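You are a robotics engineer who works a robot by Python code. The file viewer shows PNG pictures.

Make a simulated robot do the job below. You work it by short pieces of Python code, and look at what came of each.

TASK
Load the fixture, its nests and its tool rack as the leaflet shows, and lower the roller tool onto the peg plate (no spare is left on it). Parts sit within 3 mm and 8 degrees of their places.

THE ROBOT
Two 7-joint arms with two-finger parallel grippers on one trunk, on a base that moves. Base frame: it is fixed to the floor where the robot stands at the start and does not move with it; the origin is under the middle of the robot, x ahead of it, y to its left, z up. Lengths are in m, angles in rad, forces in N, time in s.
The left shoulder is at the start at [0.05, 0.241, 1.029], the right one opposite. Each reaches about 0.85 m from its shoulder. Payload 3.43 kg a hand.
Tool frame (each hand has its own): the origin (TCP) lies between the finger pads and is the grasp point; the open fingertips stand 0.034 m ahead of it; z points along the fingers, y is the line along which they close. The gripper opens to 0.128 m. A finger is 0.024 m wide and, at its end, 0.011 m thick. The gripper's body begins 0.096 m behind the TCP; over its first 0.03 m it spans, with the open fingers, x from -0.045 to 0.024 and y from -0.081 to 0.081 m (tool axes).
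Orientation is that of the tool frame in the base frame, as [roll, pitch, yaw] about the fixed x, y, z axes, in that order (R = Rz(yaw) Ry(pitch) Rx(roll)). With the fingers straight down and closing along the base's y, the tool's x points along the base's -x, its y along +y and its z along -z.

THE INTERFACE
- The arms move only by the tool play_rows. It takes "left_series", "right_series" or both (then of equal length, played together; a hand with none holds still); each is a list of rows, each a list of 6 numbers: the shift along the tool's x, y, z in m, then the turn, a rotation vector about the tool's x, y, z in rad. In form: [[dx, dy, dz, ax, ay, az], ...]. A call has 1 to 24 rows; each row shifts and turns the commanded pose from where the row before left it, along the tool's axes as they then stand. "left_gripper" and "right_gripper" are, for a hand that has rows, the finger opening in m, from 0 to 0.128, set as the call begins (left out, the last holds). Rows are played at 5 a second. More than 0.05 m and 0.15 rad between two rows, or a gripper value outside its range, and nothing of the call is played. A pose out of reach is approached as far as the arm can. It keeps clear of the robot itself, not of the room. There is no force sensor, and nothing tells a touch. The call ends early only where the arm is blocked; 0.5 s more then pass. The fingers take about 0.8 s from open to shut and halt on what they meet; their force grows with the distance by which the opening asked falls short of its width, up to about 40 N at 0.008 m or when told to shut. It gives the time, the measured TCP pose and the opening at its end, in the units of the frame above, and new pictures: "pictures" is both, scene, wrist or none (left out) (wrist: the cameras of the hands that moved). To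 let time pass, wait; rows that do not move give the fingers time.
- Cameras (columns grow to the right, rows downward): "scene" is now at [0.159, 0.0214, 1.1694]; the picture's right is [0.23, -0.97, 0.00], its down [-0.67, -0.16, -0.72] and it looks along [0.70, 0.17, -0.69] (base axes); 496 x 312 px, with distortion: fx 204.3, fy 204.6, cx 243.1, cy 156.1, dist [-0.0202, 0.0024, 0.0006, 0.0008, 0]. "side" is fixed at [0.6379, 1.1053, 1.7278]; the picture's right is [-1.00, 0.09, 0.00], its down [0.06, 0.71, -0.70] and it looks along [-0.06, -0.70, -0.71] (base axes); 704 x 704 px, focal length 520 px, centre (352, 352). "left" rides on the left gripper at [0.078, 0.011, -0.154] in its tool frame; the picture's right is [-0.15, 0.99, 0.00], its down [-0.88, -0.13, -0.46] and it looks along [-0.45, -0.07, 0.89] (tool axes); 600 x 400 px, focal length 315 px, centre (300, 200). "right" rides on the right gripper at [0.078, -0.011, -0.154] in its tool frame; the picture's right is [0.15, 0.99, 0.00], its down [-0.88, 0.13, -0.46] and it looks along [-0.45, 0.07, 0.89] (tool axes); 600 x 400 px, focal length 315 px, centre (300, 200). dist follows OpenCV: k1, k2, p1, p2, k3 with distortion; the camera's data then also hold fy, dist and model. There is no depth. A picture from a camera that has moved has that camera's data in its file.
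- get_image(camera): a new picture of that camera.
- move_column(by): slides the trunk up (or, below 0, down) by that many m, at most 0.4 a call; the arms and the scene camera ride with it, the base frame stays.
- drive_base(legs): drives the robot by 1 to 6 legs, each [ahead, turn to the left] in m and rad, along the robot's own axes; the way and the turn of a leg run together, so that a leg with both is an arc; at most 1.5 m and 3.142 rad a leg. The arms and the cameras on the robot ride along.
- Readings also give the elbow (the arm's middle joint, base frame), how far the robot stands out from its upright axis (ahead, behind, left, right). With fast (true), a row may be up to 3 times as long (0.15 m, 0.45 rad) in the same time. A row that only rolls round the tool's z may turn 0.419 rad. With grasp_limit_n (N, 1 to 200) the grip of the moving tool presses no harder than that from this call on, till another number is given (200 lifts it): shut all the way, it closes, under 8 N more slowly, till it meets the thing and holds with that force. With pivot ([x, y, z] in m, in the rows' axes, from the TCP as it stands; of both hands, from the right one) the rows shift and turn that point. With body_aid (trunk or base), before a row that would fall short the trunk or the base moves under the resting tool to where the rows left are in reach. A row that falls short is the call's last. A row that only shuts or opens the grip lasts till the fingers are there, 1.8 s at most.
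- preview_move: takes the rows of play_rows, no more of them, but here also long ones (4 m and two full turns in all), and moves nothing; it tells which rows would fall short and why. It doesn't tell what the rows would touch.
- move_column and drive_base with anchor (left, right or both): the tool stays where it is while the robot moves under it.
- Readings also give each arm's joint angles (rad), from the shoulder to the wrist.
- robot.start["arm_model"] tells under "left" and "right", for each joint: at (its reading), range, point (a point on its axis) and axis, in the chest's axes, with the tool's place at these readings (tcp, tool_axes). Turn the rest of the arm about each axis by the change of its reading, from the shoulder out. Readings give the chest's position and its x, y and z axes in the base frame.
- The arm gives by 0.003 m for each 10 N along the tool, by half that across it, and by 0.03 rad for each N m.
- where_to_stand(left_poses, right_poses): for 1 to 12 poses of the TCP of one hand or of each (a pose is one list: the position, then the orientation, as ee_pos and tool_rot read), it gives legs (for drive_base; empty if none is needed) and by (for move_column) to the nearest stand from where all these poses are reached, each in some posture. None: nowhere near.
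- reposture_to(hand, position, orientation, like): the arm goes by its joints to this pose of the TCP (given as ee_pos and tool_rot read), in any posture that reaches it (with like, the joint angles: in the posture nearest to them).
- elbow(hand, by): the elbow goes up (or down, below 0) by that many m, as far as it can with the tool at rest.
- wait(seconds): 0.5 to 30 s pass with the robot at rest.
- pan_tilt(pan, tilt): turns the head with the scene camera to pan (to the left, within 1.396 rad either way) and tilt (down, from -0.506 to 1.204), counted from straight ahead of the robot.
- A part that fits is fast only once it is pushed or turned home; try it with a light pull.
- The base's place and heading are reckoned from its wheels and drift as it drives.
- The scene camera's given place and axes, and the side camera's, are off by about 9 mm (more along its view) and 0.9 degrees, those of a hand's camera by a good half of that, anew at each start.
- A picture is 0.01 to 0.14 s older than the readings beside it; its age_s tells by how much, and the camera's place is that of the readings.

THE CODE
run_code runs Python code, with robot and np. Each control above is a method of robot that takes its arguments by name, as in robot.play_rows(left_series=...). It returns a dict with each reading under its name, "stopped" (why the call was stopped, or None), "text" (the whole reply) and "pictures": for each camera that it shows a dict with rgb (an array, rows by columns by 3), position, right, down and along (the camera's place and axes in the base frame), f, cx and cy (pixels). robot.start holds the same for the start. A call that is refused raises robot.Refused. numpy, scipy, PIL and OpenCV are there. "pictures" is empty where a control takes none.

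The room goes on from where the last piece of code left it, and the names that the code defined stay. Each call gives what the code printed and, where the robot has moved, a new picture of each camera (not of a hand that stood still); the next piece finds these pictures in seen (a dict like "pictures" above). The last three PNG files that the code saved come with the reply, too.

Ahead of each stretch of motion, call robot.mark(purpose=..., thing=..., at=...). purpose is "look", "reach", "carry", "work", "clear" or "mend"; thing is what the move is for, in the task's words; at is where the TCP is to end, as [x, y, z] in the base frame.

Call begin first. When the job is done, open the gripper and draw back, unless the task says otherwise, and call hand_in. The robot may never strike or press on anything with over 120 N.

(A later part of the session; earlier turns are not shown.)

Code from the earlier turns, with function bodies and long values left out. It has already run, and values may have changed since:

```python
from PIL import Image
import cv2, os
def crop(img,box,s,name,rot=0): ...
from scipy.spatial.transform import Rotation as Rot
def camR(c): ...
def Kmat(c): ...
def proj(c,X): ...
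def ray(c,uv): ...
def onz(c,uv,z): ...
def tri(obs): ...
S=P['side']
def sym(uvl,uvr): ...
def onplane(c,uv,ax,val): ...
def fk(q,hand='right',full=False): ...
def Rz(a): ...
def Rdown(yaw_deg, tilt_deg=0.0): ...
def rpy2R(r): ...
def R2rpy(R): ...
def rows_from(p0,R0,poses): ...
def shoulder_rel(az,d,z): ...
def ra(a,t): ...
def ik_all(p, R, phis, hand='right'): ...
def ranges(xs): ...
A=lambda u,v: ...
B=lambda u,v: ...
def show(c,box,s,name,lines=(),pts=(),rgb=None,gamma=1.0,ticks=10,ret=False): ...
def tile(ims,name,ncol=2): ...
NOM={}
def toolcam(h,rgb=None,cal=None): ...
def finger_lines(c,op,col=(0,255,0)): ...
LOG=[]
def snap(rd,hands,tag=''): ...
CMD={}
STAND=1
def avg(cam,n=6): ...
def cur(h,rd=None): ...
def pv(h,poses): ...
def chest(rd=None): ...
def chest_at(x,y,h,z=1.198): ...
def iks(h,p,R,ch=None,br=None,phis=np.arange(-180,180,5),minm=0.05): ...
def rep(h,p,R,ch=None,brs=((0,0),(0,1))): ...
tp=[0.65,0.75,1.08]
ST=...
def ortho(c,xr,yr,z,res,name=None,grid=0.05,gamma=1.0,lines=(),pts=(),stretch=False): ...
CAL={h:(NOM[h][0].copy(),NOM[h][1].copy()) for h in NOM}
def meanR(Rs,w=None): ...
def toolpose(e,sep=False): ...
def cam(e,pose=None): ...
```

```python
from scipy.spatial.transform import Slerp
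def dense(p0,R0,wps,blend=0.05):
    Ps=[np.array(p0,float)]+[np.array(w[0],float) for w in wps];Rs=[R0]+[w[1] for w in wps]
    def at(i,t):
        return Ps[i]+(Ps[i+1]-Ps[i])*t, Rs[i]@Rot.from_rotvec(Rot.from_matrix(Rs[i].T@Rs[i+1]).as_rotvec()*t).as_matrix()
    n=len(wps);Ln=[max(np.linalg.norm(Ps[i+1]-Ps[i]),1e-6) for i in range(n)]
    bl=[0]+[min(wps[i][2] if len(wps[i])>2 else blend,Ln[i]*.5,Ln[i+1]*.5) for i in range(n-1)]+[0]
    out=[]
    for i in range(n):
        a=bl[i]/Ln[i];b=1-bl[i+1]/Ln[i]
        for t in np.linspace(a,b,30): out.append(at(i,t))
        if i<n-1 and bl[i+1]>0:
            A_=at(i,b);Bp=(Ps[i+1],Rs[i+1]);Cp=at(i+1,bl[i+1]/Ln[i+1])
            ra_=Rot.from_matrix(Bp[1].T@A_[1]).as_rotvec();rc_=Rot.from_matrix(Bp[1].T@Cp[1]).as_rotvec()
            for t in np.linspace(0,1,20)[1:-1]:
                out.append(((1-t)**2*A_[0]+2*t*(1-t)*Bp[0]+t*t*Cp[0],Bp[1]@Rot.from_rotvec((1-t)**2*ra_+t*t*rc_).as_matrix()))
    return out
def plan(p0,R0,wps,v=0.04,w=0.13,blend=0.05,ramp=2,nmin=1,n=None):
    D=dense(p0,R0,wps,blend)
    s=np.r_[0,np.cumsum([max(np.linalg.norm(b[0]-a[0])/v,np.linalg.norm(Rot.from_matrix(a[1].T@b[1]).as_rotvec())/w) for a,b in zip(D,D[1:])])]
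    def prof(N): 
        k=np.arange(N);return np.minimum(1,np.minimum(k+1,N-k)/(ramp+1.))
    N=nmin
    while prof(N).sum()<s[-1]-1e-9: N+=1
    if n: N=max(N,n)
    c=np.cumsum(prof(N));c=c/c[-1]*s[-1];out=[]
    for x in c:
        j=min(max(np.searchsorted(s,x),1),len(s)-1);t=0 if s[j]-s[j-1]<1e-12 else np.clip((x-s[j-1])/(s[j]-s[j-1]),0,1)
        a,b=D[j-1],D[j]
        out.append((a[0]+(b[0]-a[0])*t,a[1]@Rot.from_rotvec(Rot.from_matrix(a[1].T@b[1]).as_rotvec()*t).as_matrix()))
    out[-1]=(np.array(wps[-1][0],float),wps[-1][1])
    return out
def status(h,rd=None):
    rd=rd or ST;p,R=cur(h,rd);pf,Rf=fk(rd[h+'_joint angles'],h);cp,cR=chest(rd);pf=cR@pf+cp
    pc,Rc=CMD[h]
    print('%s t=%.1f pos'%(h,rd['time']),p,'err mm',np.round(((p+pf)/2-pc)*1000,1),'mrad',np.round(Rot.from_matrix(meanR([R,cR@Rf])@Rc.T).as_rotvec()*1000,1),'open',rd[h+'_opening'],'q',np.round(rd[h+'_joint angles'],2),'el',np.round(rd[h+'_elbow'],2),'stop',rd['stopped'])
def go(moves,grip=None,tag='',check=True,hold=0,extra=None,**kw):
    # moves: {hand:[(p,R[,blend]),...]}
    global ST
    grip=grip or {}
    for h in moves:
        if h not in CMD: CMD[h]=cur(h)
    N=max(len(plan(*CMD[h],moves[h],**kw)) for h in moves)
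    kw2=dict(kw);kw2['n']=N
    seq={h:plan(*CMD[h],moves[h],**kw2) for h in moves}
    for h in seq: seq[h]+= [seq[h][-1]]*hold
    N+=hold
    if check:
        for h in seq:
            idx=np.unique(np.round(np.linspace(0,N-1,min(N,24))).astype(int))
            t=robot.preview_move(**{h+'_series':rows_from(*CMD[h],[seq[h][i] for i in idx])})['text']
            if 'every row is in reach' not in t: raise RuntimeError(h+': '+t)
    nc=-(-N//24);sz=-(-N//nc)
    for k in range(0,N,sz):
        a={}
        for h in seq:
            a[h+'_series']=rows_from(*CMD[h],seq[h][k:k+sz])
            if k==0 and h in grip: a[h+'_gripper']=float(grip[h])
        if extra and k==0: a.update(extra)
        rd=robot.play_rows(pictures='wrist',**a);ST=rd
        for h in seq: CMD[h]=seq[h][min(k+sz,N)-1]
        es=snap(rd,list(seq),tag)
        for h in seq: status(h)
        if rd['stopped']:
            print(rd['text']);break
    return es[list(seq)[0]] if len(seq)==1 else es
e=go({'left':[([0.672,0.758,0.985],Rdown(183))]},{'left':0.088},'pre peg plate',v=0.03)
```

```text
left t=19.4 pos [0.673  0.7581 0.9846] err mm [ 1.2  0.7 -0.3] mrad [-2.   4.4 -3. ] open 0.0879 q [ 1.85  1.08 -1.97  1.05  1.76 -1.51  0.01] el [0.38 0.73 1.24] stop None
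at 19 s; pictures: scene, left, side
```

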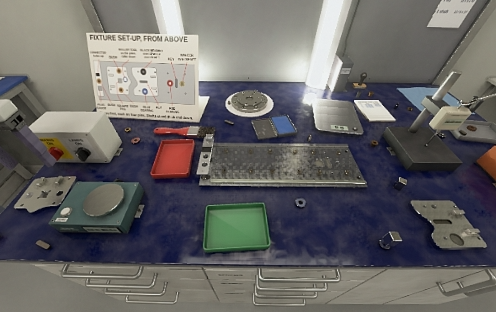

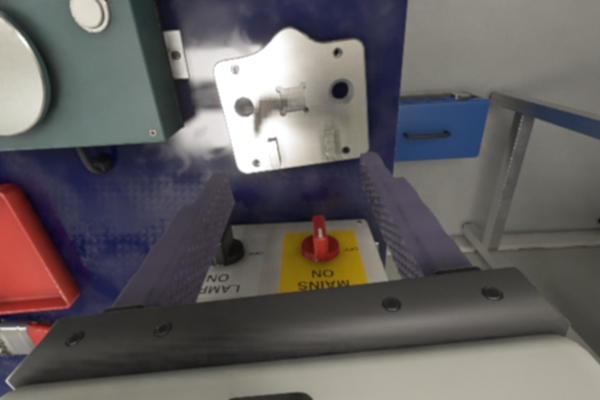

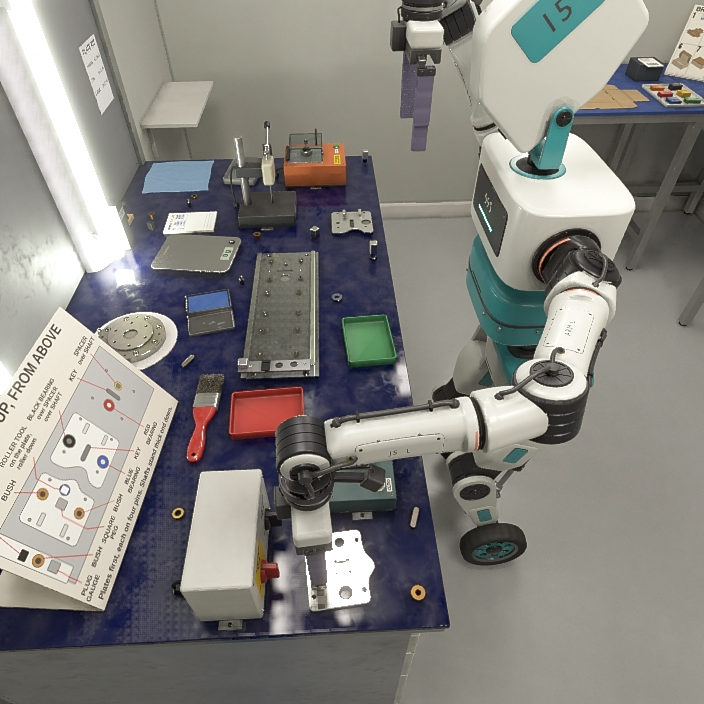

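```python
lib=r'''
def gray(e):
    if 'g' not in e:
        g=cv2.cvtColor(e['rgb'],cv2.COLOR_RGB2GRAY).astype(np.float32)
        if e['hand']=='right': g=cv2.GaussianBlur(g,(0,0),0.9)
        e['g']=g
    return e['g']
def gmask(e):
    # True where the scene (not the gripper) is seen
    h=e['hand'];tc=toolcam(h,None,CAL);m=np.ones((400,600),np.uint8);op=e['rd'][h+'_opening']
    for s in (-1,1):
        P_=[[x,s*(op/2+y),z] for x in(-.017,.017) for y,z in((-.005,.038),(.016,.038),(-.005,-.09),(.04,-.09),(.03,0))]
        cv2.fillConvexPoly(m,cv2.convexHull(proj(tc,P_).astype(np.int32)),0)
    poly=np.array([[0,300],[600,245],[600,400],[0,400]])
    if h=='right': poly[:,0]=600-poly[:,0]
    cv2.fillPoly(m,[poly],0)
    if 'held' in e:
        cv2.fillConvexPoly(m,cv2.convexHull(proj(tc,e['held']).astype(np.int32)),0)
    return m
def Hplane(ca,cb,z):
    # maps pixel index coords of a to b
    uv=np.array([[200,80],[400,80],[400,250],[200,250]],float)
    return cv2.getPerspectiveTransform((uv-.5).astype(np.float32),(proj(cb,np.array([onz(ca,u,z) for u in uv]))-.5).astype(np.float32))
def tracks(ref,others,z=0.868,n=250,half=7,rad=14,thr=0.85,excl=()):
    ca=cam(ref);ga=gray(ref);m=cv2.erode(gmask(ref),np.ones((2*half+3,2*half+3),np.uint8));b=half+rad+1
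    m[:half+1]=0;m[:,:half+1]=0;m[:,-half-1:]=0
    pts=cv2.goodFeaturesToTrack(ga,n,0.004,8,mask=m,blockSize=7)
    if pts is None: return []
    pts=pts.reshape(-1,2).astype(int)
    X=np.array([onz(ca,p+.5,z) for p in pts])
    ok=(X[:,0]>0.44)&(X[:,0]<1.2)&(abs(X[:,1]-.05)<0.8)
    for (x,y,r_) in excl: ok&=np.hypot(X[:,0]-x,X[:,1]-y)>r_
    pts=pts[ok];T=[{ref['id']:p+.5} for p in pts]
    for o in others:
        if o is ref: continue
        cb=cam(o);H=Hplane(ca,cb,z);Hs=H@np.array([[1,0,-b],[0,1,-b],[0,0,1.]])
        sz=(600+2*b,400+2*b)
        gb=cv2.warpPerspective(gray(o),Hs,sz,flags=cv2.INTER_CUBIC|cv2.WARP_INVERSE_MAP)
        mb=cv2.warpPerspective(gmask(o),Hs,sz,flags=cv2.INTER_NEAREST|cv2.WARP_INVERSE_MAP)
        mb=cv2.erode(mb,np.ones((2*half+3,2*half+3),np.uint8))
        sc=(cb['position'][2]-z)/(ca['position'][2]-z);gA=ga
        if sc>1.15: gA=cv2.GaussianBlur(ga,(0,0),1.2*np.sqrt(sc*sc-1))
        if sc<0.87: gb=cv2.GaussianBlur(gb,(0,0),1.2*np.sqrt(1-sc*sc))
        for t,p in zip(T,pts):
            u,v=p
            if not mb[v+b,u+b]: continue
            tp=gA[v-half:v+half+1,u-half:u+half+1];wn=gb[v+1:v+2*b,u+1:u+2*b]
            R_=cv2.matchTemplate(wn,tp,cv2.TM_CCOEFF_NORMED);j,i=np.unravel_index(R_.argmax(),R_.shape)
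            if R_[j,i]<thr or not(0<i<2*rad and 0<j<2*rad): continue
            w=R_[j-1:j+2,i-1:i+2];g_=np.array([w[1,2]-w[1,0],w[2,1]-w[0,1]])/2
            Hh=np.array([[w[1,2]+w[1,0]-2*w[1,1],(w[2,2]+w[0,0]-w[0,2]-w[2,0])/4],[0,w[2,1]+w[0,1]-2*w[1,1]]]);Hh[1,0]=Hh[0,1]
            if np.linalg.eigvalsh(Hh).max()>-0.006: continue
            d=-np.linalg.solve(Hh,g_)
            if abs(d).max()>1: continue
            if not mb[v+b+j-rad,u+b+i-rad]: continue
            q=H@np.array([u+i-rad+d[0],v+j-rad+d[1],1]);t[o['id']]=q[:2]/q[2]+.5
    return [t for t in T if len(t)>=2]
def rv(v): return Rot.from_rotvec(v).as_matrix()
def BA(T,freecal=(),fing=None,refstand=None,fixed=(),sp=0.0004,sr=0.0007,sig=0.3,it=12,verbose=True,pri=None,apply=True):
    """T: tracks; per-image pose corrections, stand offsets, camera mounts"""
    ids=sorted({i for t in T for i in t});E=[LOG[i] for i in ids];ix={i:k for k,i in enumerate(ids)}
    stands=sorted({e['stand'] for e in E});base=[toolpose(e) for e in E]
    so={s:6*len(E)+3*k for k,s in enumerate(stands)};co={h:6*len(E)+3*len(stands)+6*k for k,h in enumerate(freecal)}
    fo=6*len(E)+3*len(stands)+6*len(freecal);npar=fo+3
    x=np.zeros(npar)
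    for s in stands: x[so[s]:so[s]+3]=SOFF.get(s,np.zeros(3))
    for h in freecal: x[co[h]:co[h]+6]=np.r_[CAL[h][0]-NOM[h][0],Rot.from_matrix(CAL[h][1]@NOM[h][1].T).as_rotvec()]
    x[fo:]=FING
    def mount(x,h): return (NOM[h][0]+x[co[h]:co[h]+3],rv(x[co[h]+3:co[h]+6])@NOM[h][1]) if h in co else CAL[h]
    def tp_(x,k):
        e=E[k]
        if e['id'] in fixed: return e['pose']
        p,R=base[k];p=p+x[6*k:6*k+3];R=rv(x[6*k+3:6*k+6])@R
        return toW(p,R,x[so[e['stand']]:so[e['stand']]+3])
    def cp_(x,k):
        p,R=tp_(x,k);t,Rc=mount(x,E[k]['hand']);return p+R@t,R@Rc
    oi=np.array([ix[i] for t in T for i in t]);oj=np.array([j for j,t in enumerate(T) for i in t]);uv=np.array([t[i] for t in T for i in t])
    cams=[cp_(x,k) for k in range(len(E))]
    mk=lambda c:dict(position=c[0],right=c[1][:,0],down=c[1][:,1],along=c[1][:,2],f=314.6,cx=300.,cy=200.)
    cd=[mk(c) for c in cams]
    X=np.array([onz(cd[ix[next(iter(t))]],next(iter(t.values())),0.868) for t in T])
    def prior(x):
        r_=[np.tile([1/sp]*3+[1/sr]*3,len(E))*x[:6*len(E)]]
        for s in stands: r_.append((x[so[s]:so[s]+3]-SOFF.get(s,np.zeros(3)))/(1e-6 if s in np.atleast_1d(refstand) else 0.03))
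        for h in freecal:
            r_.append(x[co[h]:co[h]+6]/np.array([.003]*3+[.006]*3))
            if fing and h in fing:
                t,Rc=mount(x,h);c=mk((t,Rc))
                for op,s,sx,u in fing[h]:
                    r_.append((proj(c,[sx*(.012+x[fo+1]),s*(op/2+x[fo]),.034+x[fo+2]])-u)/0.5)
        r_.append(x[fo:]/[0.003,0.001,0.0002])
        return np.concatenate(r_)
    for iter_ in range(it):
        cams=[cp_(x,k) for k in range(len(E))]
        Pc=np.array([c[0] for c in cams])[oi];Rc=np.array([c[1] for c in cams])[oi]
        d=X[oj]-Pc;pc=np.einsum('ni,nij->nj',d,Rc);res=314.6*pc[:,:2]/pc[:,2:]+[300,200]-uv
        rn=np.linalg.norm(res,axis=1);cs=max(sig*1.5,6*0.55**iter_);w=1/(1+(rn/cs)**2)/sig**2
        Jp=np.zeros((len(oi),2,3));Jp[:,0,0]=Jp[:,1,1]=314.6/pc[:,2];Jp[:,:,2]=-314.6*pc[:,:2]/pc[:,2:]**2
        JX=np.einsum('nab,ncb->nac',Jp,Rc)
        sk=np.zeros((len(oi),3,3));sk[:,0,1]=-d[:,2];sk[:,0,2]=d[:,1];sk[:,1,0]=d[:,2];sk[:,1,2]=-d[:,0];sk[:,2,0]=-d[:,1];sk[:,2,1]=d[:,0]
        JC=np.concatenate([-JX,JX@sk],2)
        G=np.zeros((len(E),6,npar))
        for k,e in enumerate(E):
            cols=list(range(6*k,6*k+6))+list(range(so[e['stand']],so[e['stand']]+3))+(list(range(co[e['hand']],co[e['hand']]+6)) if e['hand'] in co else [])
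            for c_ in cols:
                x2=x.copy();x2[c_]+=1e-6;p2,R2_=cp_(x2,k);dR=R2_@cams[k][1].T
                G[k,:,c_]=np.r_[p2-cams[k][0],(dR[2,1]-dR[1,2])/2,(dR[0,2]-dR[2,0])/2,(dR[1,0]-dR[0,1])/2]/1e-6
        nE=len(E);U=np.zeros((nE,6,6));np.add.at(U,oi,w[:,None,None]*JC.transpose(0,2,1)@JC)
        gc=np.zeros((nE,6));np.add.at(gc,oi,w[:,None]*np.einsum('nab,na->nb',JC,res))
        V=np.zeros((len(T),3,3));np.add.at(V,oj,w[:,None,None]*JX.transpose(0,2,1)@JX);V[:,2,2]+=1/0.1**2;V+=np.eye(3)*1e-3
        gx=np.zeros((len(T),3));np.add.at(gx,oj,w[:,None]*np.einsum('nab,na->nb',JX,res));gx[:,2]+=(X[:,2]-0.87)/0.1**2
        Wm=np.zeros((len(T),nE,6,3));Wm[oj,oi]=w[:,None,None]*JC.transpose(0,2,1)@JX;Wm=Wm.reshape(len(T),nE*6,3)
        Vi=np.linalg.inv(V);WV=Wm@Vi
        from scipy.linalg import block_diag
        Sm=block_diag(*U)-WV.transpose(1,0,2).reshape(nE*6,-1)@Wm.transpose(1,0,2).reshape(nE*6,-1).T;gs=gc.ravel()-np.einsum('tab,tb->a',WV,gx)
        Gm=G.reshape(nE*6,npar);r0=prior(x);J0=np.array([(prior(x+np.eye(npar)[c_]*1e-7)-r0)/1e-7 for c_ in range(npar)]).T
        Hs=Gm.T@Sm@Gm+J0.T@J0;dx=-np.linalg.solve(Hs,Gm.T@gs+J0.T@r0)
        x+=dx;X-=np.einsum('tab,tb->ta',Vi,gx+np.einsum('tab,a->tb',Wm,Gm@dx))
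    sd=np.sqrt(np.diag(np.linalg.inv(Hs)))
    if verbose:
        print('BA: %d imgs %d pts, median res %.2f px, inliers %.0f%%'%(len(E),len(T),np.median(rn),100*(rn<0.8).mean()))
        for h in freecal: print(h,'mount',np.round(x[co[h]:co[h]+6]*1000,2),'sd',np.round(sd[co[h]:co[h]+6]*1000,2))
        if freecal: print('finger',x[fo:]*1000)
        for s in stands:
            if s not in np.atleast_1d(refstand): print('stand',s,np.round(x[so[s]:so[s]+3]*1000,2),np.round(sd[so[s]:so[s]+3]*1000,2))
        if verbose>1:
            for k,e in enumerate(E): print(e['id'],(oi==k).sum(),np.round(x[6*k:6*k+6]*1000,1))
    if apply:
        ps=[tp_(x,k) for k in range(len(E))]
        for h in freecal: CAL[h]=mount(x,h)
        for s in stands: SOFF[s]=x[so[s]:so[s]+3].copy()
        for e,p in zip(E,ps): e['pose']=p
        if freecal: FING[:]=x[fo:]
    good=np.ones(len(T),bool);np.logical_and.at(good,oj,rn<0.8)
    return X,good,np.sqrt(Vi[:,2,2])
PIV=np.array([0.73,0.1,0])
def toW(p,R,o=None):
    o=SOFF.get(STAND,np.zeros(3)) if o is None else o
    M=Rz(o[2]);return M@(np.array(p,float)-PIV)+PIV+[o[0],o[1],0],M@R
def toB(p,R,o=None):
    o=SOFF.get(STAND,np.zeros(3)) if o is None else o
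    M=Rz(-o[2]);return M@(np.array(p,float)-PIV-[o[0],o[1],0])+PIV,M@R
def wpose(e): return e.get('pose') or toW(*toolpose(e),SOFF.get(e['stand'],np.zeros(3)))
def cam(e,pose=None):
    p,R=pose or wpose(e);t,Rc=CAL[e['hand']];M=R@Rc
    return dict(position=p+R@t,right=M[:,0],down=M[:,1],along=M[:,2],f=314.6,cx=300.,cy=200.,rgb=e['rgb'])
'''
open('lib1.py','w').write(lib);exec(lib)
SOFF={};FING=np.zeros(3)
tc=toolcam('left',LOG[7]['rgb']);tc6=toolcam('left',LOG[6]['rgb'])
tile([show(tc,(200,160,250,215),9,None,gamma=0.8),show(tc,(345,140,395,195),9,None,gamma=0.8),show(toolcam('left',LOG[4]['rgb']),(170,160,220,215),9,None,gamma=0.8),show(toolcam('left',LOG[4]['rgb']),(375,140,425,195),9,None,gamma=0.8)],'a.png')
Ls=[LOG[i] for i in (0,2,4,6,7)];Rs_=[LOG[i] for i in (1,3,5)]
T=[]
for ref in Ls+Rs_: T+=tracks(ref,Ls+Rs_)
X,good,sz=BA(T,freecal=('left','right'),refstand=1,verbose=2,apply=False)
```

```text
BA: 8 imgs 516 pts, median res 0.17 px, inliers 77%
left mount [ 1.05  3.08 -0.47 -1.38 -3.98  1.88] sd [2.2  2.15 1.94 1.3  1.84 2.79]
right mount [-0.23 -1.34 -2.9   5.17  2.25 -0.77] sd [2.22 2.16 1.99 1.44 2.02 2.82]
finger [0. 0. 0.]
stand 0 [-0.5  -3.64 -8.26] [0.97 0.84 0.67]
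0 109 [-0.3 -0.2 -0.5 -0.2  0.7 -0.1]
1 73 [ 0.2 -0.1 -0.  -0.1 -0.4 -0.7]
2 203 [ 0.4  0.2  0.  -0.2 -0.7  0.5]
3 114 [-0.3  0.2 -0.   0.2  0.4  0.4]
4 239 [ 0.   0.4  0.1  0.6 -0.1 -0.6]
5 283 [ 0.1 -0.1  0.1 -0.2  0.   0.3]
6 188 [ 0.5 -0.1  0.5 -0.2 -0.4  0.3]
7 138 [-0.6 -0.2 -0.2 -0.   0.4 -0.1]
at 19 s; pictures: a.png
```

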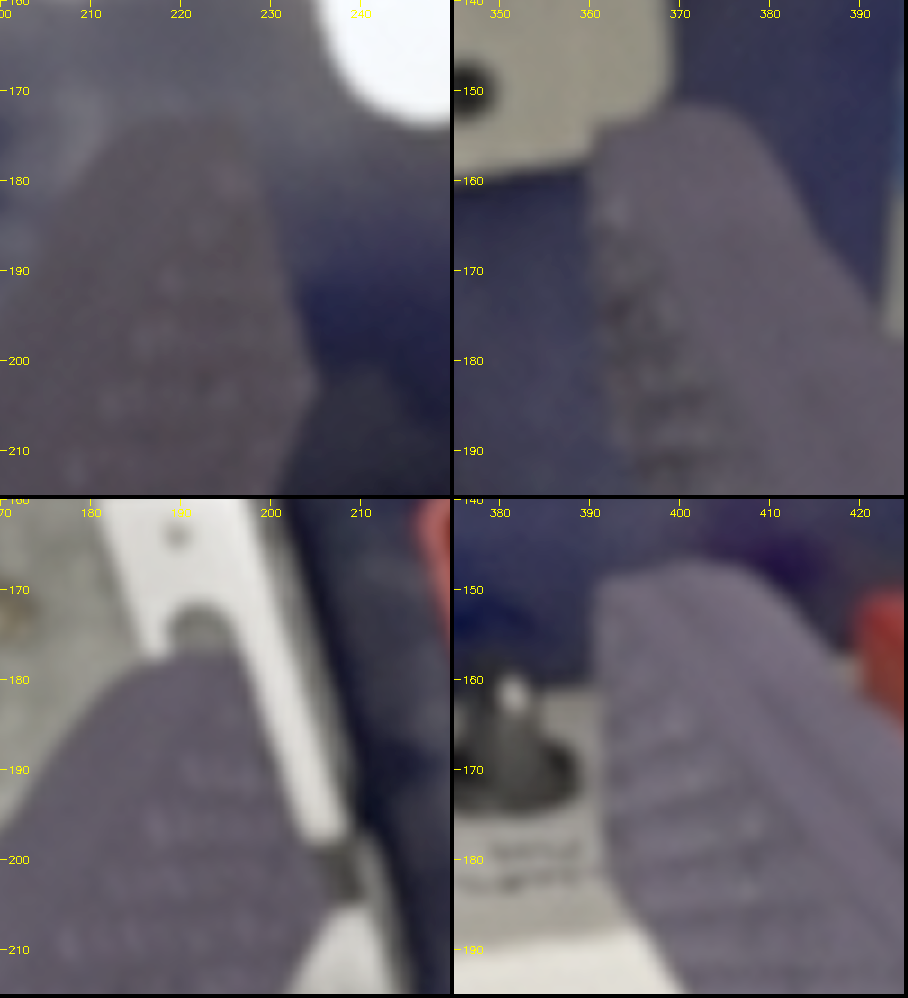

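```python
FOBS={'left':[(0.1278,-1,1,(196.7,177.0)),(0.1278,-1,-1,(207,207.5)),(0.1278,1,1,(390.7,148.7)),(0.1278,1,-1,(392,182.5)),(0.0879,-1,1,(227.3,172.7)),(0.0879,-1,-1,(235.5,203)),(0.0879,1,1,(360.2,153.7))],
      'right':[(0.1281,-1,1,(204.0,146.2)),(0.1281,-1,-1,(204.2,180.2)),(0.1281,1,1,(397.7,174.8)),(0.1281,1,-1,(388.7,205.5))]}
X,good,sz=BA(T,freecal=('left','right'),fing=FOBS,refstand=1,verbose=1)
TR=list(T)
m=good&(sz<0.002)
sel=m&(X[:,0]>0.58)&(X[:,0]<0.70)&(X[:,1]>0.69)&(X[:,1]<0.82)
print('plate pts z',np.sort(X[sel][:,2]))
print('hist',np.histogram(X[good&(sz<0.004)][:,2],np.arange(0.85,0.93,0.003)))
tile([ortho(cam(LOG[i]),(0.57,0.72),(0.68,0.84),0.872,0.00022,grid=0.01,gamma=1.5) for i in (6,7)],'a.png')
```

```text
BA: 8 imgs 516 pts, median res 0.17 px, inliers 77%
left mount [ 3.45  3.63 -1.08 -1.31 -3.81  1.89] sd [0.67 0.28 1.39 1.11 1.45 1.2 ]
right mount [ 1.9   0.38 -3.36  5.74  2.36 -0.85] sd [0.66 0.32 1.36 1.14 1.62 1.19]
finger [-1.1252 -0.4785  0.0073]
stand 0 [-0.12 -3.21 -8.12] [0.6  0.55 0.66]
plate pts z [0.8573 0.8597 0.8599 0.8607 0.861  0.8621 0.8622 0.8626 0.8626 0.8627 0.8627 0.8628 0.8628 0.8629 0.863  0.863  0.8631 0.8631 0.8632 0.8632 0.8633
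 0.8635 0.8636 0.8636 0.8636 0.8637 0.8638 0.8639 0.8644 0.8651 0.8662]
hist (array([20, 15, 14, 33, 35, 17,  6,  6,  1,  1,  6,  1,  0,  7,  4, 10, 13,  5,  6,  2,  6,  1,  2,  1,  3,  1]), array([0.85 , 0.853, 0.856, 0.859, 0.862, 0.865, 0.868, 0.871, 0.874, 0.877, 0.88 , 0.883, 0.886, 0.889, 0.892, 0.895, 0.898, 0.901, 0.904, 0.907,
       0.91 , 0.913, 0.916, 0.919, 0.922, 0.925, 0.928]))
at 19 s; pictures: a.png
```

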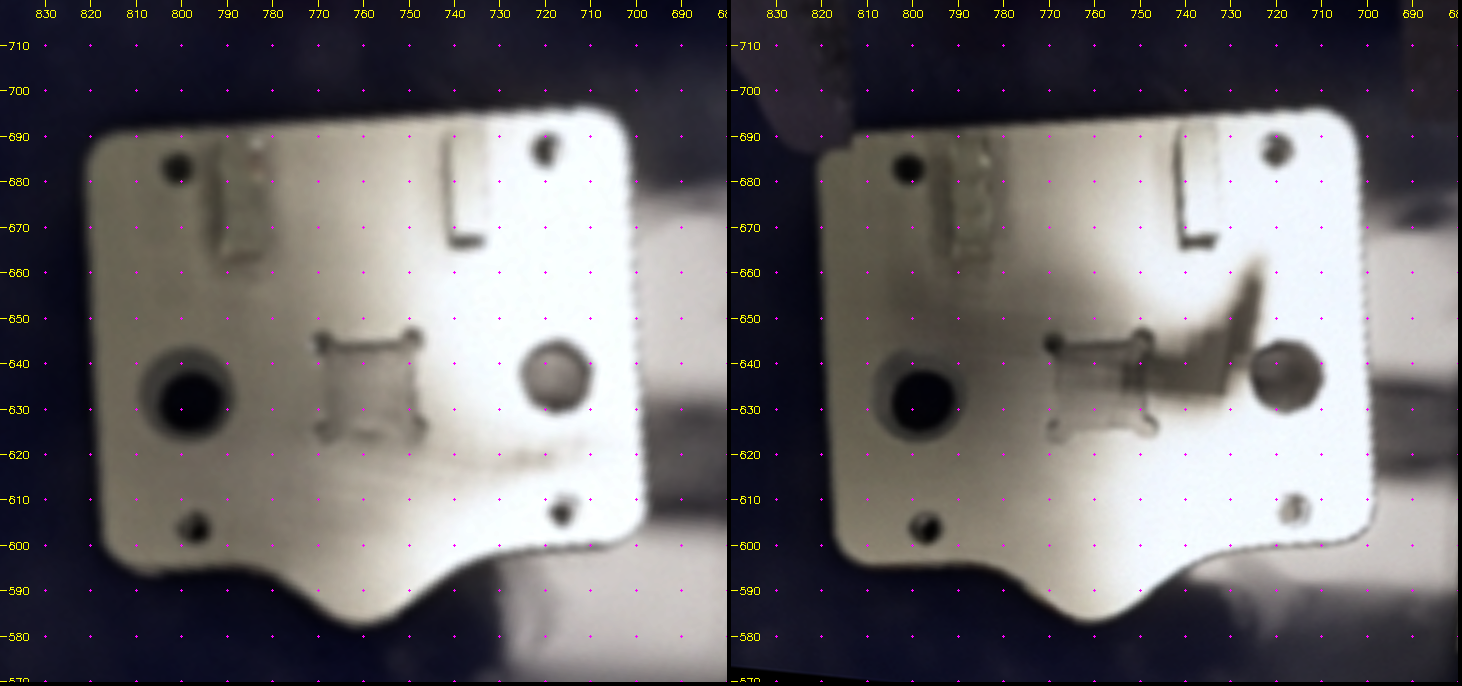

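```python
for j in np.where(sel)[0]: print(sorted(T[j].keys()),X[j],round(sz[j]*1000,1))
tile([ortho(cam(LOG[i]),(0.57,0.72),(0.68,0.84),0.866,0.00033,grid=0.01,gamma=1.0) for i in (2,4,5,6,7,0)],'a.png',3)
```

```text
[2, 4, 5, 6, 7] [0.6025 0.8141 0.8626] 0.9
[2, 4, 5, 6] [0.5933 0.7809 0.8597] 1.0
[2, 3, 4, 5, 6] [0.5833 0.7599 0.8639] 0.7
[4, 5, 6] [0.6385 0.7157 0.8632] 1.0
[2, 4, 5, 6, 7] [0.6002 0.8136 0.8627] 0.9
[4, 5, 6] [0.6889 0.8164 0.863 ] 1.1
[4, 5] [0.6427 0.7654 0.8633] 1.8
[4, 5] [0.6033 0.7965 0.8662] 2.0
[4, 5, 6, 7] [0.6077 0.7149 0.8635] 0.7
[5, 6, 7] [0.604  0.7975 0.8636] 1.0
[4, 5, 6, 7] [0.6342 0.7135 0.8636] 0.9
[4, 5, 6] [0.6447 0.7184 0.8628] 0.9
[2, 4, 5, 6, 7] [0.6001 0.8165 0.8627] 0.8
[4, 5, 6] [0.6914 0.8181 0.8629] 1.1
[4, 5, 6, 7] [0.5953 0.8096 0.8631] 1.1
[4, 5, 6, 7] [0.6238 0.7087 0.8636] 0.9
[3, 5, 6, 7] [0.6027 0.7978 0.8631] 0.8
[4, 5, 6, 7] [0.6444 0.7128 0.8638] 0.8
[2, 4, 6, 7] [0.6372 0.7941 0.8599] 1.6
[4, 5, 6, 7] [0.5984 0.8156 0.8622] 1.0
[5, 7] [0.5834 0.7624 0.8621] 1.0
[3, 4, 5, 6, 7] [0.6291 0.7952 0.8607] 0.7
[5, 6, 7] [0.6807 0.7411 0.8573] 1.0
[2, 3, 4, 5, 6] [0.5863 0.7598 0.8651] 0.8
[2, 4, 5, 6, 7] [0.6013 0.8132 0.8628] 0.8
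[4, 5, 6] [0.6396 0.7159 0.863 ] 1.0
[4, 5] [0.6079 0.6991 0.8637] 1.7
[4, 5, 6, 7] [0.636  0.7973 0.861 ] 1.0
[4, 5] [0.6323 0.7544 0.8632] 1.8
[2, 3, 4, 5, 6] [0.5856 0.7609 0.8644] 0.8
[4, 5, 6] [0.6885 0.8169 0.8626] 1.2
at 19 s; pictures: a.png
```

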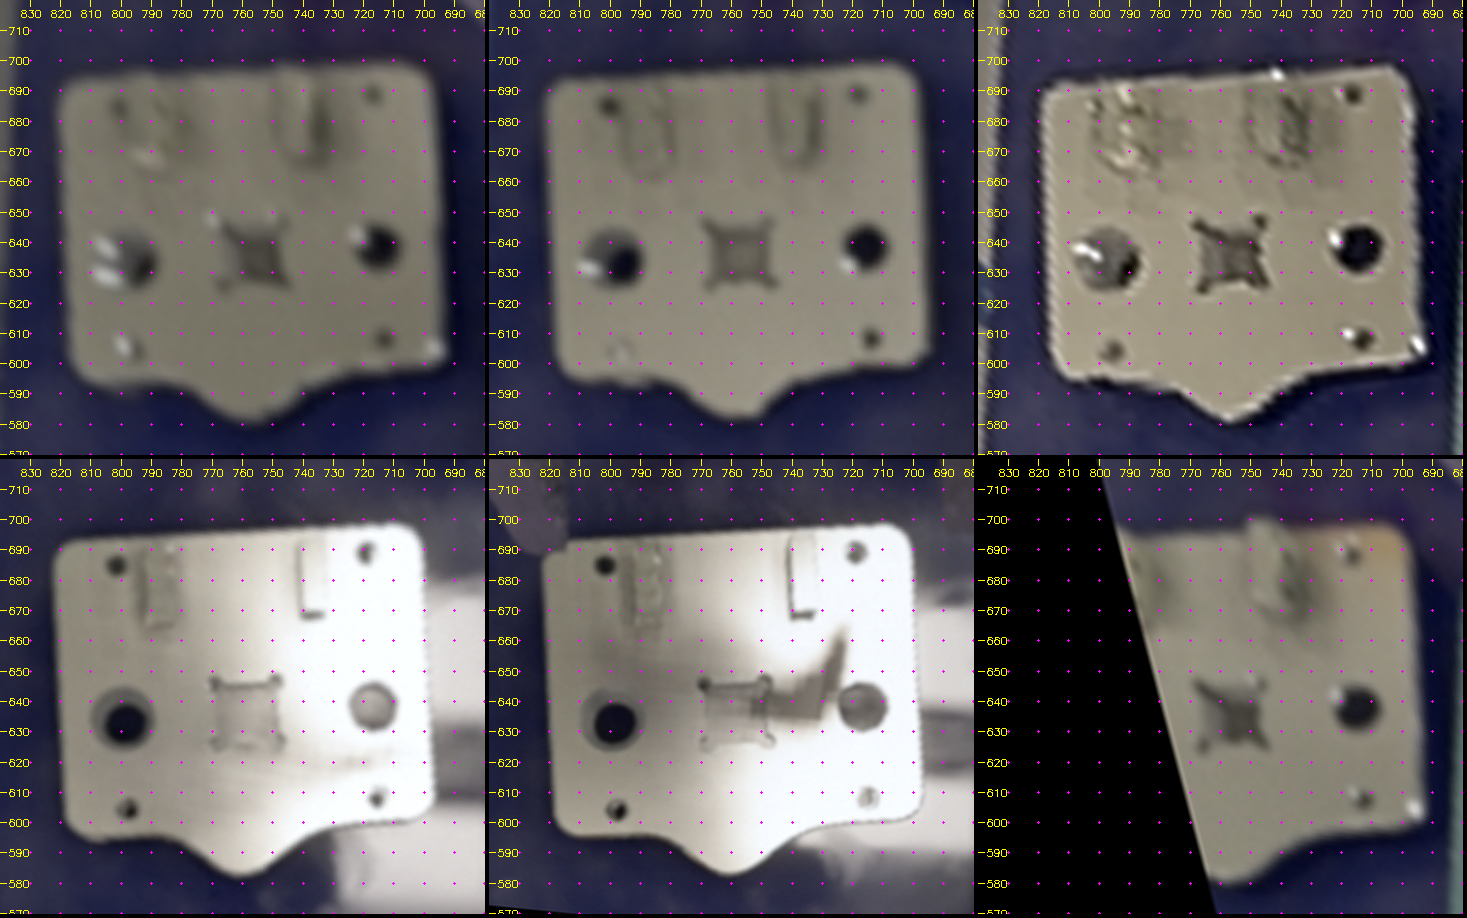

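```python
e=go({'left':[([0.671,0.7617,0.94],Rdown(182.9)),([0.671,0.7617,0.903],Rdown(182.9))]},{'left':0.075},'at peg plate',v=0.02)
T1=tracks(e,[LOG[i] for i in (4,5,6,7)])+tracks(LOG[7],[e,LOG[6],LOG[5]])
TR+=T1
X,good,sz=BA(TR,freecal=('left','right'),fing=FOBS,refstand=1)
sel=good&(sz<0.002)&(X[:,0]>0.58)&(X[:,0]<0.70)&(X[:,1]>0.69)&(X[:,1]<0.82);print(np.median(X[sel][:,2]),e['pose'][0])
show(cam(e),(170,0,430,220),4,'a.png',ticks=20)
```

```text
left t=21.1 pos [0.6739 0.7599 0.9171] err mm [ 3.3 -2.5 14. ] mrad [ 35.  -11.6  -1. ] open 0.075 q [ 1.69  1.08 -1.96  1.05  1.73 -1.35  0.03] el [0.38 0.72 1.21] stop None
BA: 9 imgs 642 pts, median res 0.18 px, inliers 77%
left mount [ 3.62  3.57 -1.42 -1.71 -3.89  1.76] sd [0.64 0.26 1.36 1.01 1.27 1.19]
right mount [ 2.02  0.35 -3.68  5.7   2.41 -0.89] sd [0.64 0.3  1.34 1.05 1.52 1.19]
finger [-1.0253 -0.4588  0.0058]
stand 0 [-0.2  -3.37 -8.12] [0.6  0.54 0.65]
0.8629583227012383 [0.6742 0.7589 0.9174]
at 21 s; pictures: scene, right, left, side, a.png
```

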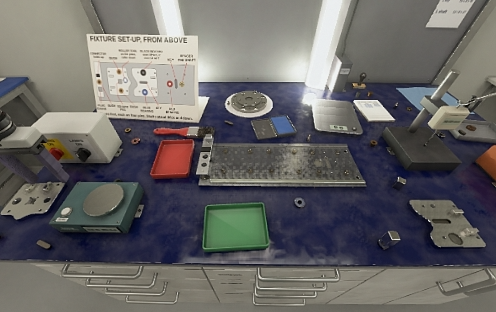

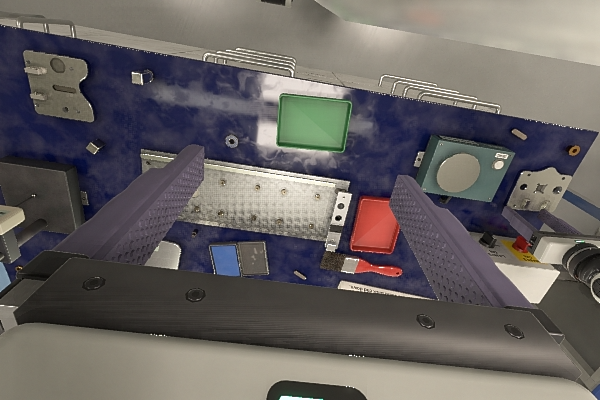

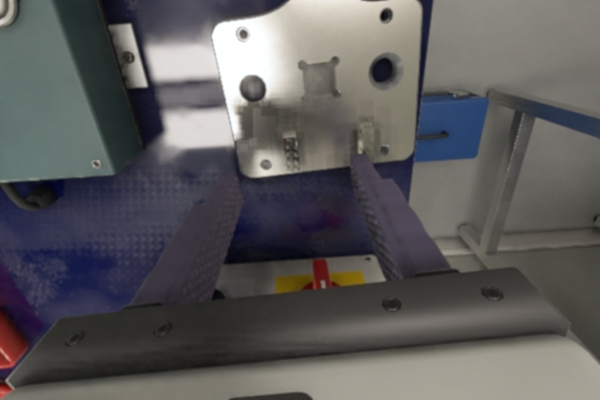

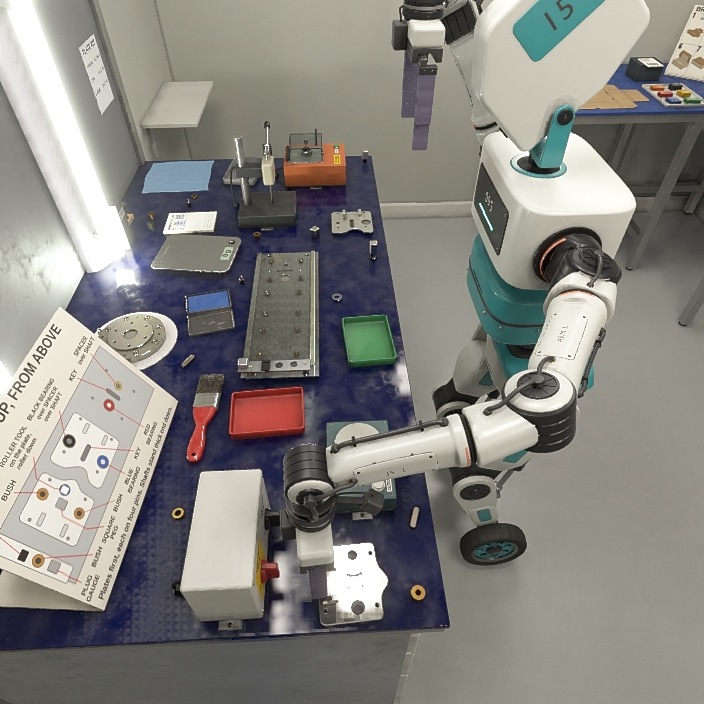

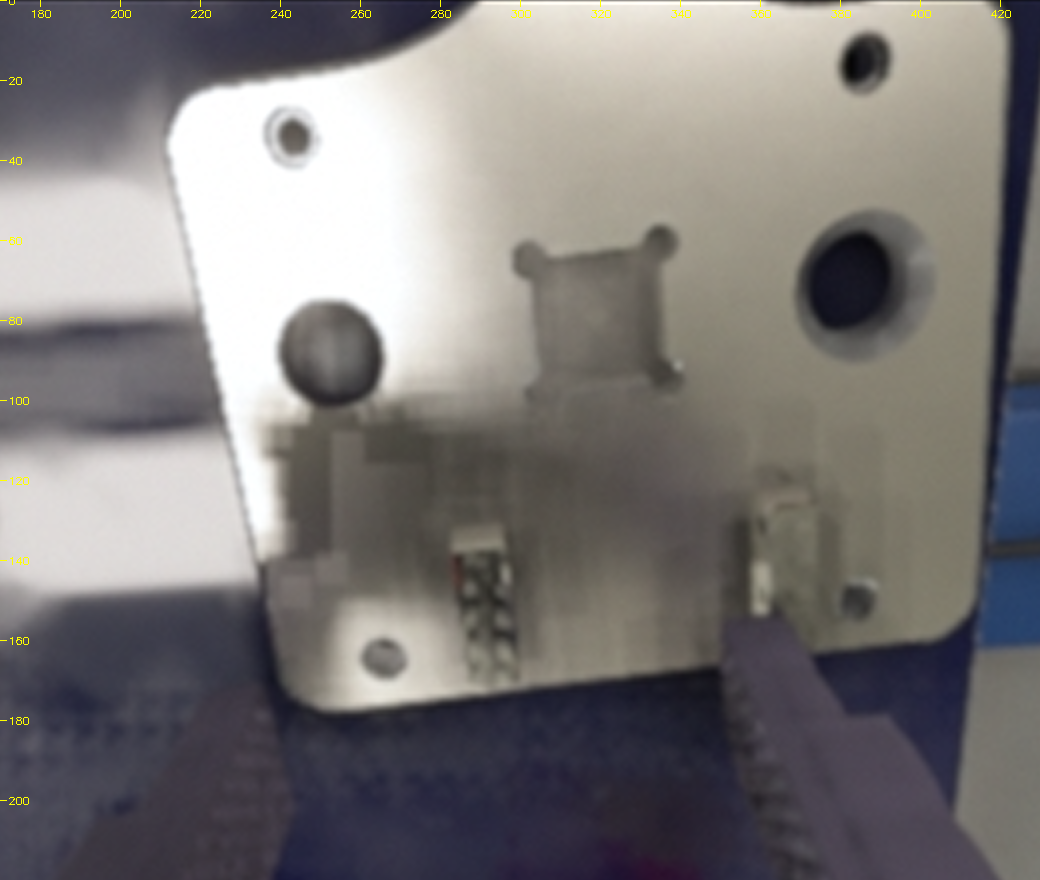

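```python
print(ST['text'])
Sn=seen['side'];Rn=seen['right'];Cn=seen['scene']
tile([show(S,(270,500,410,640),5,None),show(Sn,(270,500,410,640),5,None),show(Rn,(480,150,590,260),6.3,None),show(Cn,(0,130,100,230),7,None)],'a.png')
ortho(cam(e),(0.55,0.72),(0.68,0.86),0.863,0.00022,'b.png',grid=0.01)
```

```text
time: 21.1
left_ee_pos: [0.6739, 0.7599, 0.9171]
left_tool_rot: [3.107, 0.013, -3.092]
left_opening: 0.075
left_joint angles: [1.691, 1.077, -1.957, 1.054, 1.73, -1.347, 0.026]
left_elbow: [0.3833, 0.7233, 1.2105]
right_ee_pos: [0.4576, 0.194, 1.3793]
right_tool_rot: [3.138, 0.003, 3.116]
right_opening: 0.1281
right_joint angles: [2.642, 0.134, -1.658, 1.143, -0.569, 2.014, -1.939]
right_elbow: [0.3482, -0.0407, 1.4718]
left joints allow a turn about the tool's z of: [2.967, -2.967]
trunk travel left (down, up): [-0.37, 0.031]
robot x, y, heading: [0.1563, 0.2245, -0.022]
stands out: [0.551, 0.28, 0.61, 0.331]
chest position: [0.1532, 0.2216, 1.1976]
chest axes: [[0.9997, -0.0243, 0.0026], [0.0243, 0.9997, 0.0032], [-0.0027, -0.0031, 1.0]]
head pan, tilt: [-0.002, 0.798]
at 21 s; pictures: a.png, b.png
```

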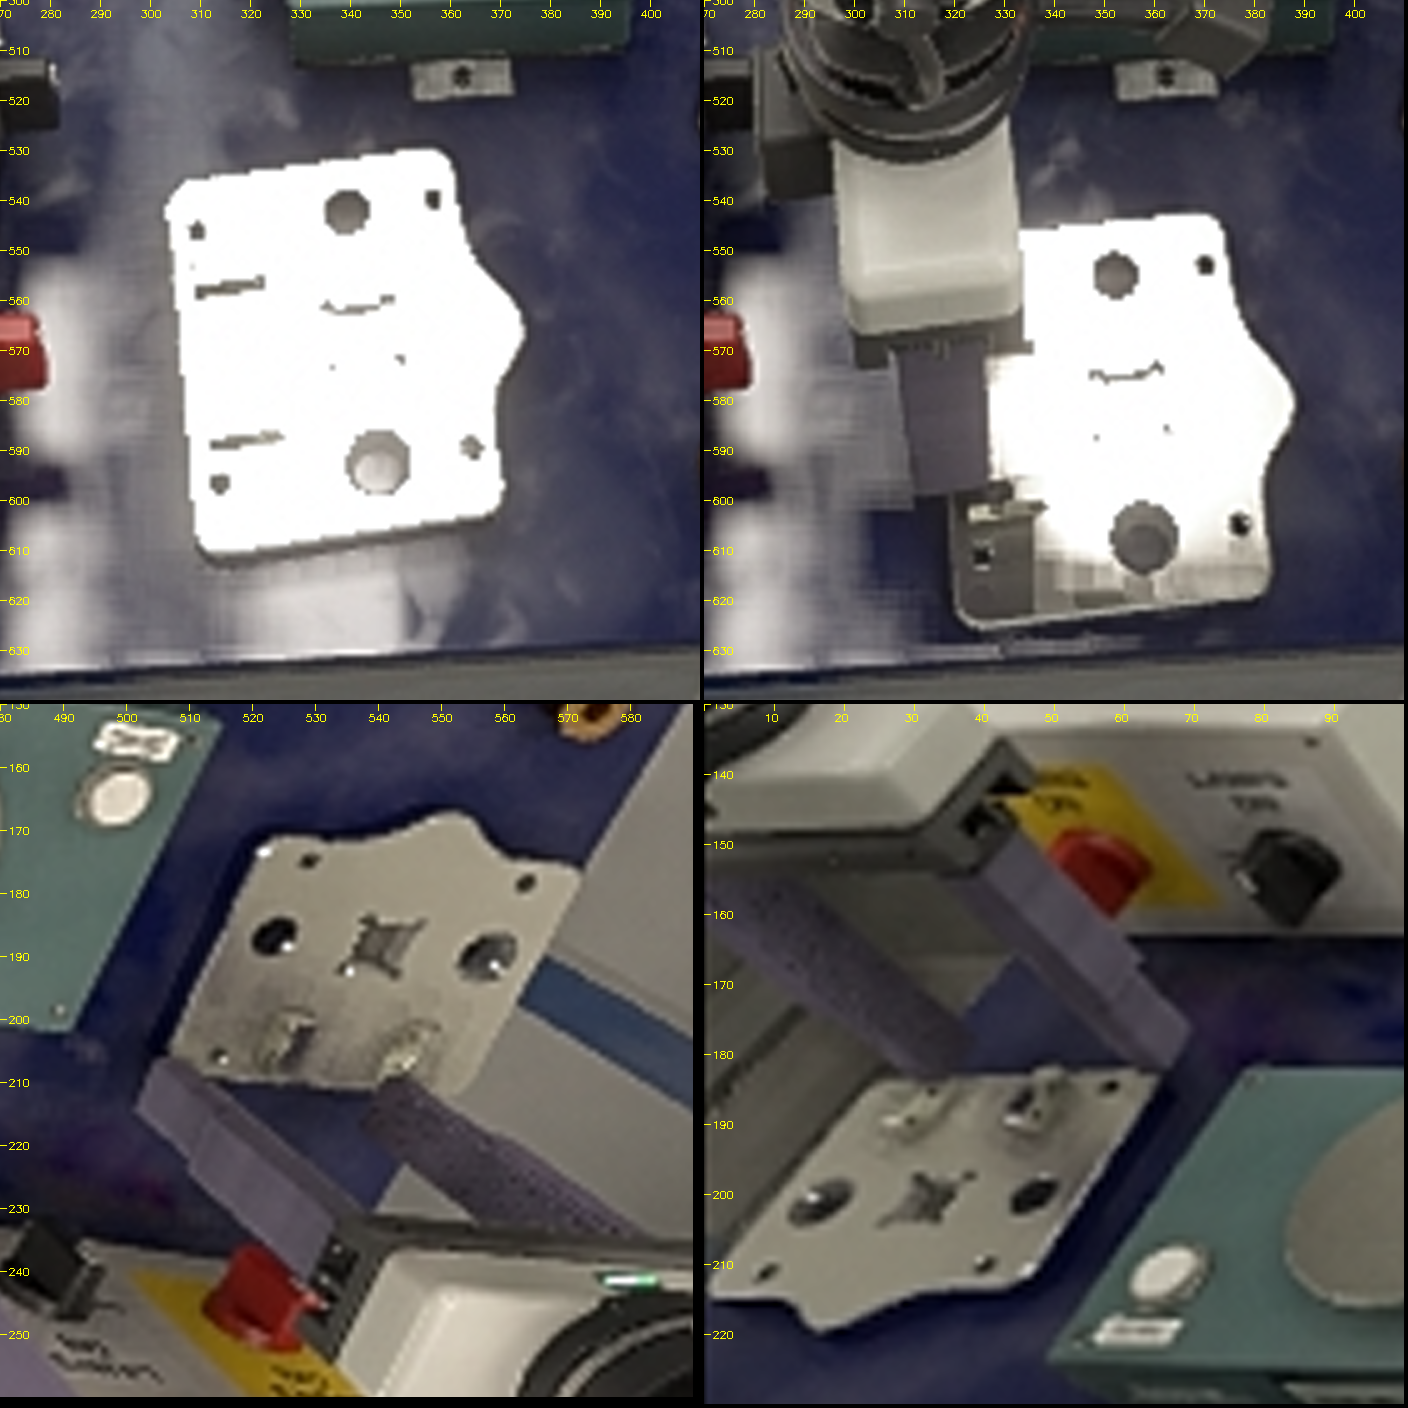

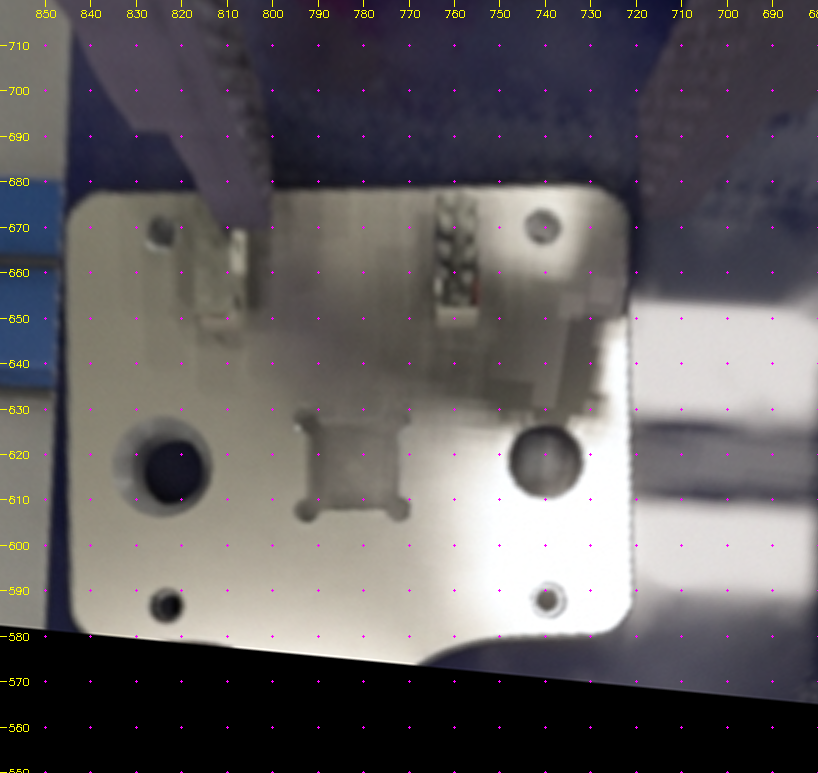

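```python
TR=TR[:-len(T1)]
E8=e
robot.mark(purpose="mend",thing="peg plate",at=[0.654,0.7845,0.903])
e=go({'left':[([0.671,0.7617,0.935],Rdown(182.9),0.006),([0.654,0.7845,0.935],Rdown(180.9))]},tag='over peg plate again',v=0.015)
ortho(cam(e),(0.55,0.72),(0.68,0.86),0.863,0.00022,'b.png',grid=0.01)
```

```text
left t=22.5 pos [0.6555 0.7825 0.9351] err mm [ 1.8 -1.2  0.9] mrad [-1.3 -3.4  3. ] open 0.075 q [ 1.76  1.15 -1.98  1.06  1.76 -1.4  -0.08] el [0.36 0.74 1.22] stop None
at 23 s; pictures: scene, right, left, side, b.png
```

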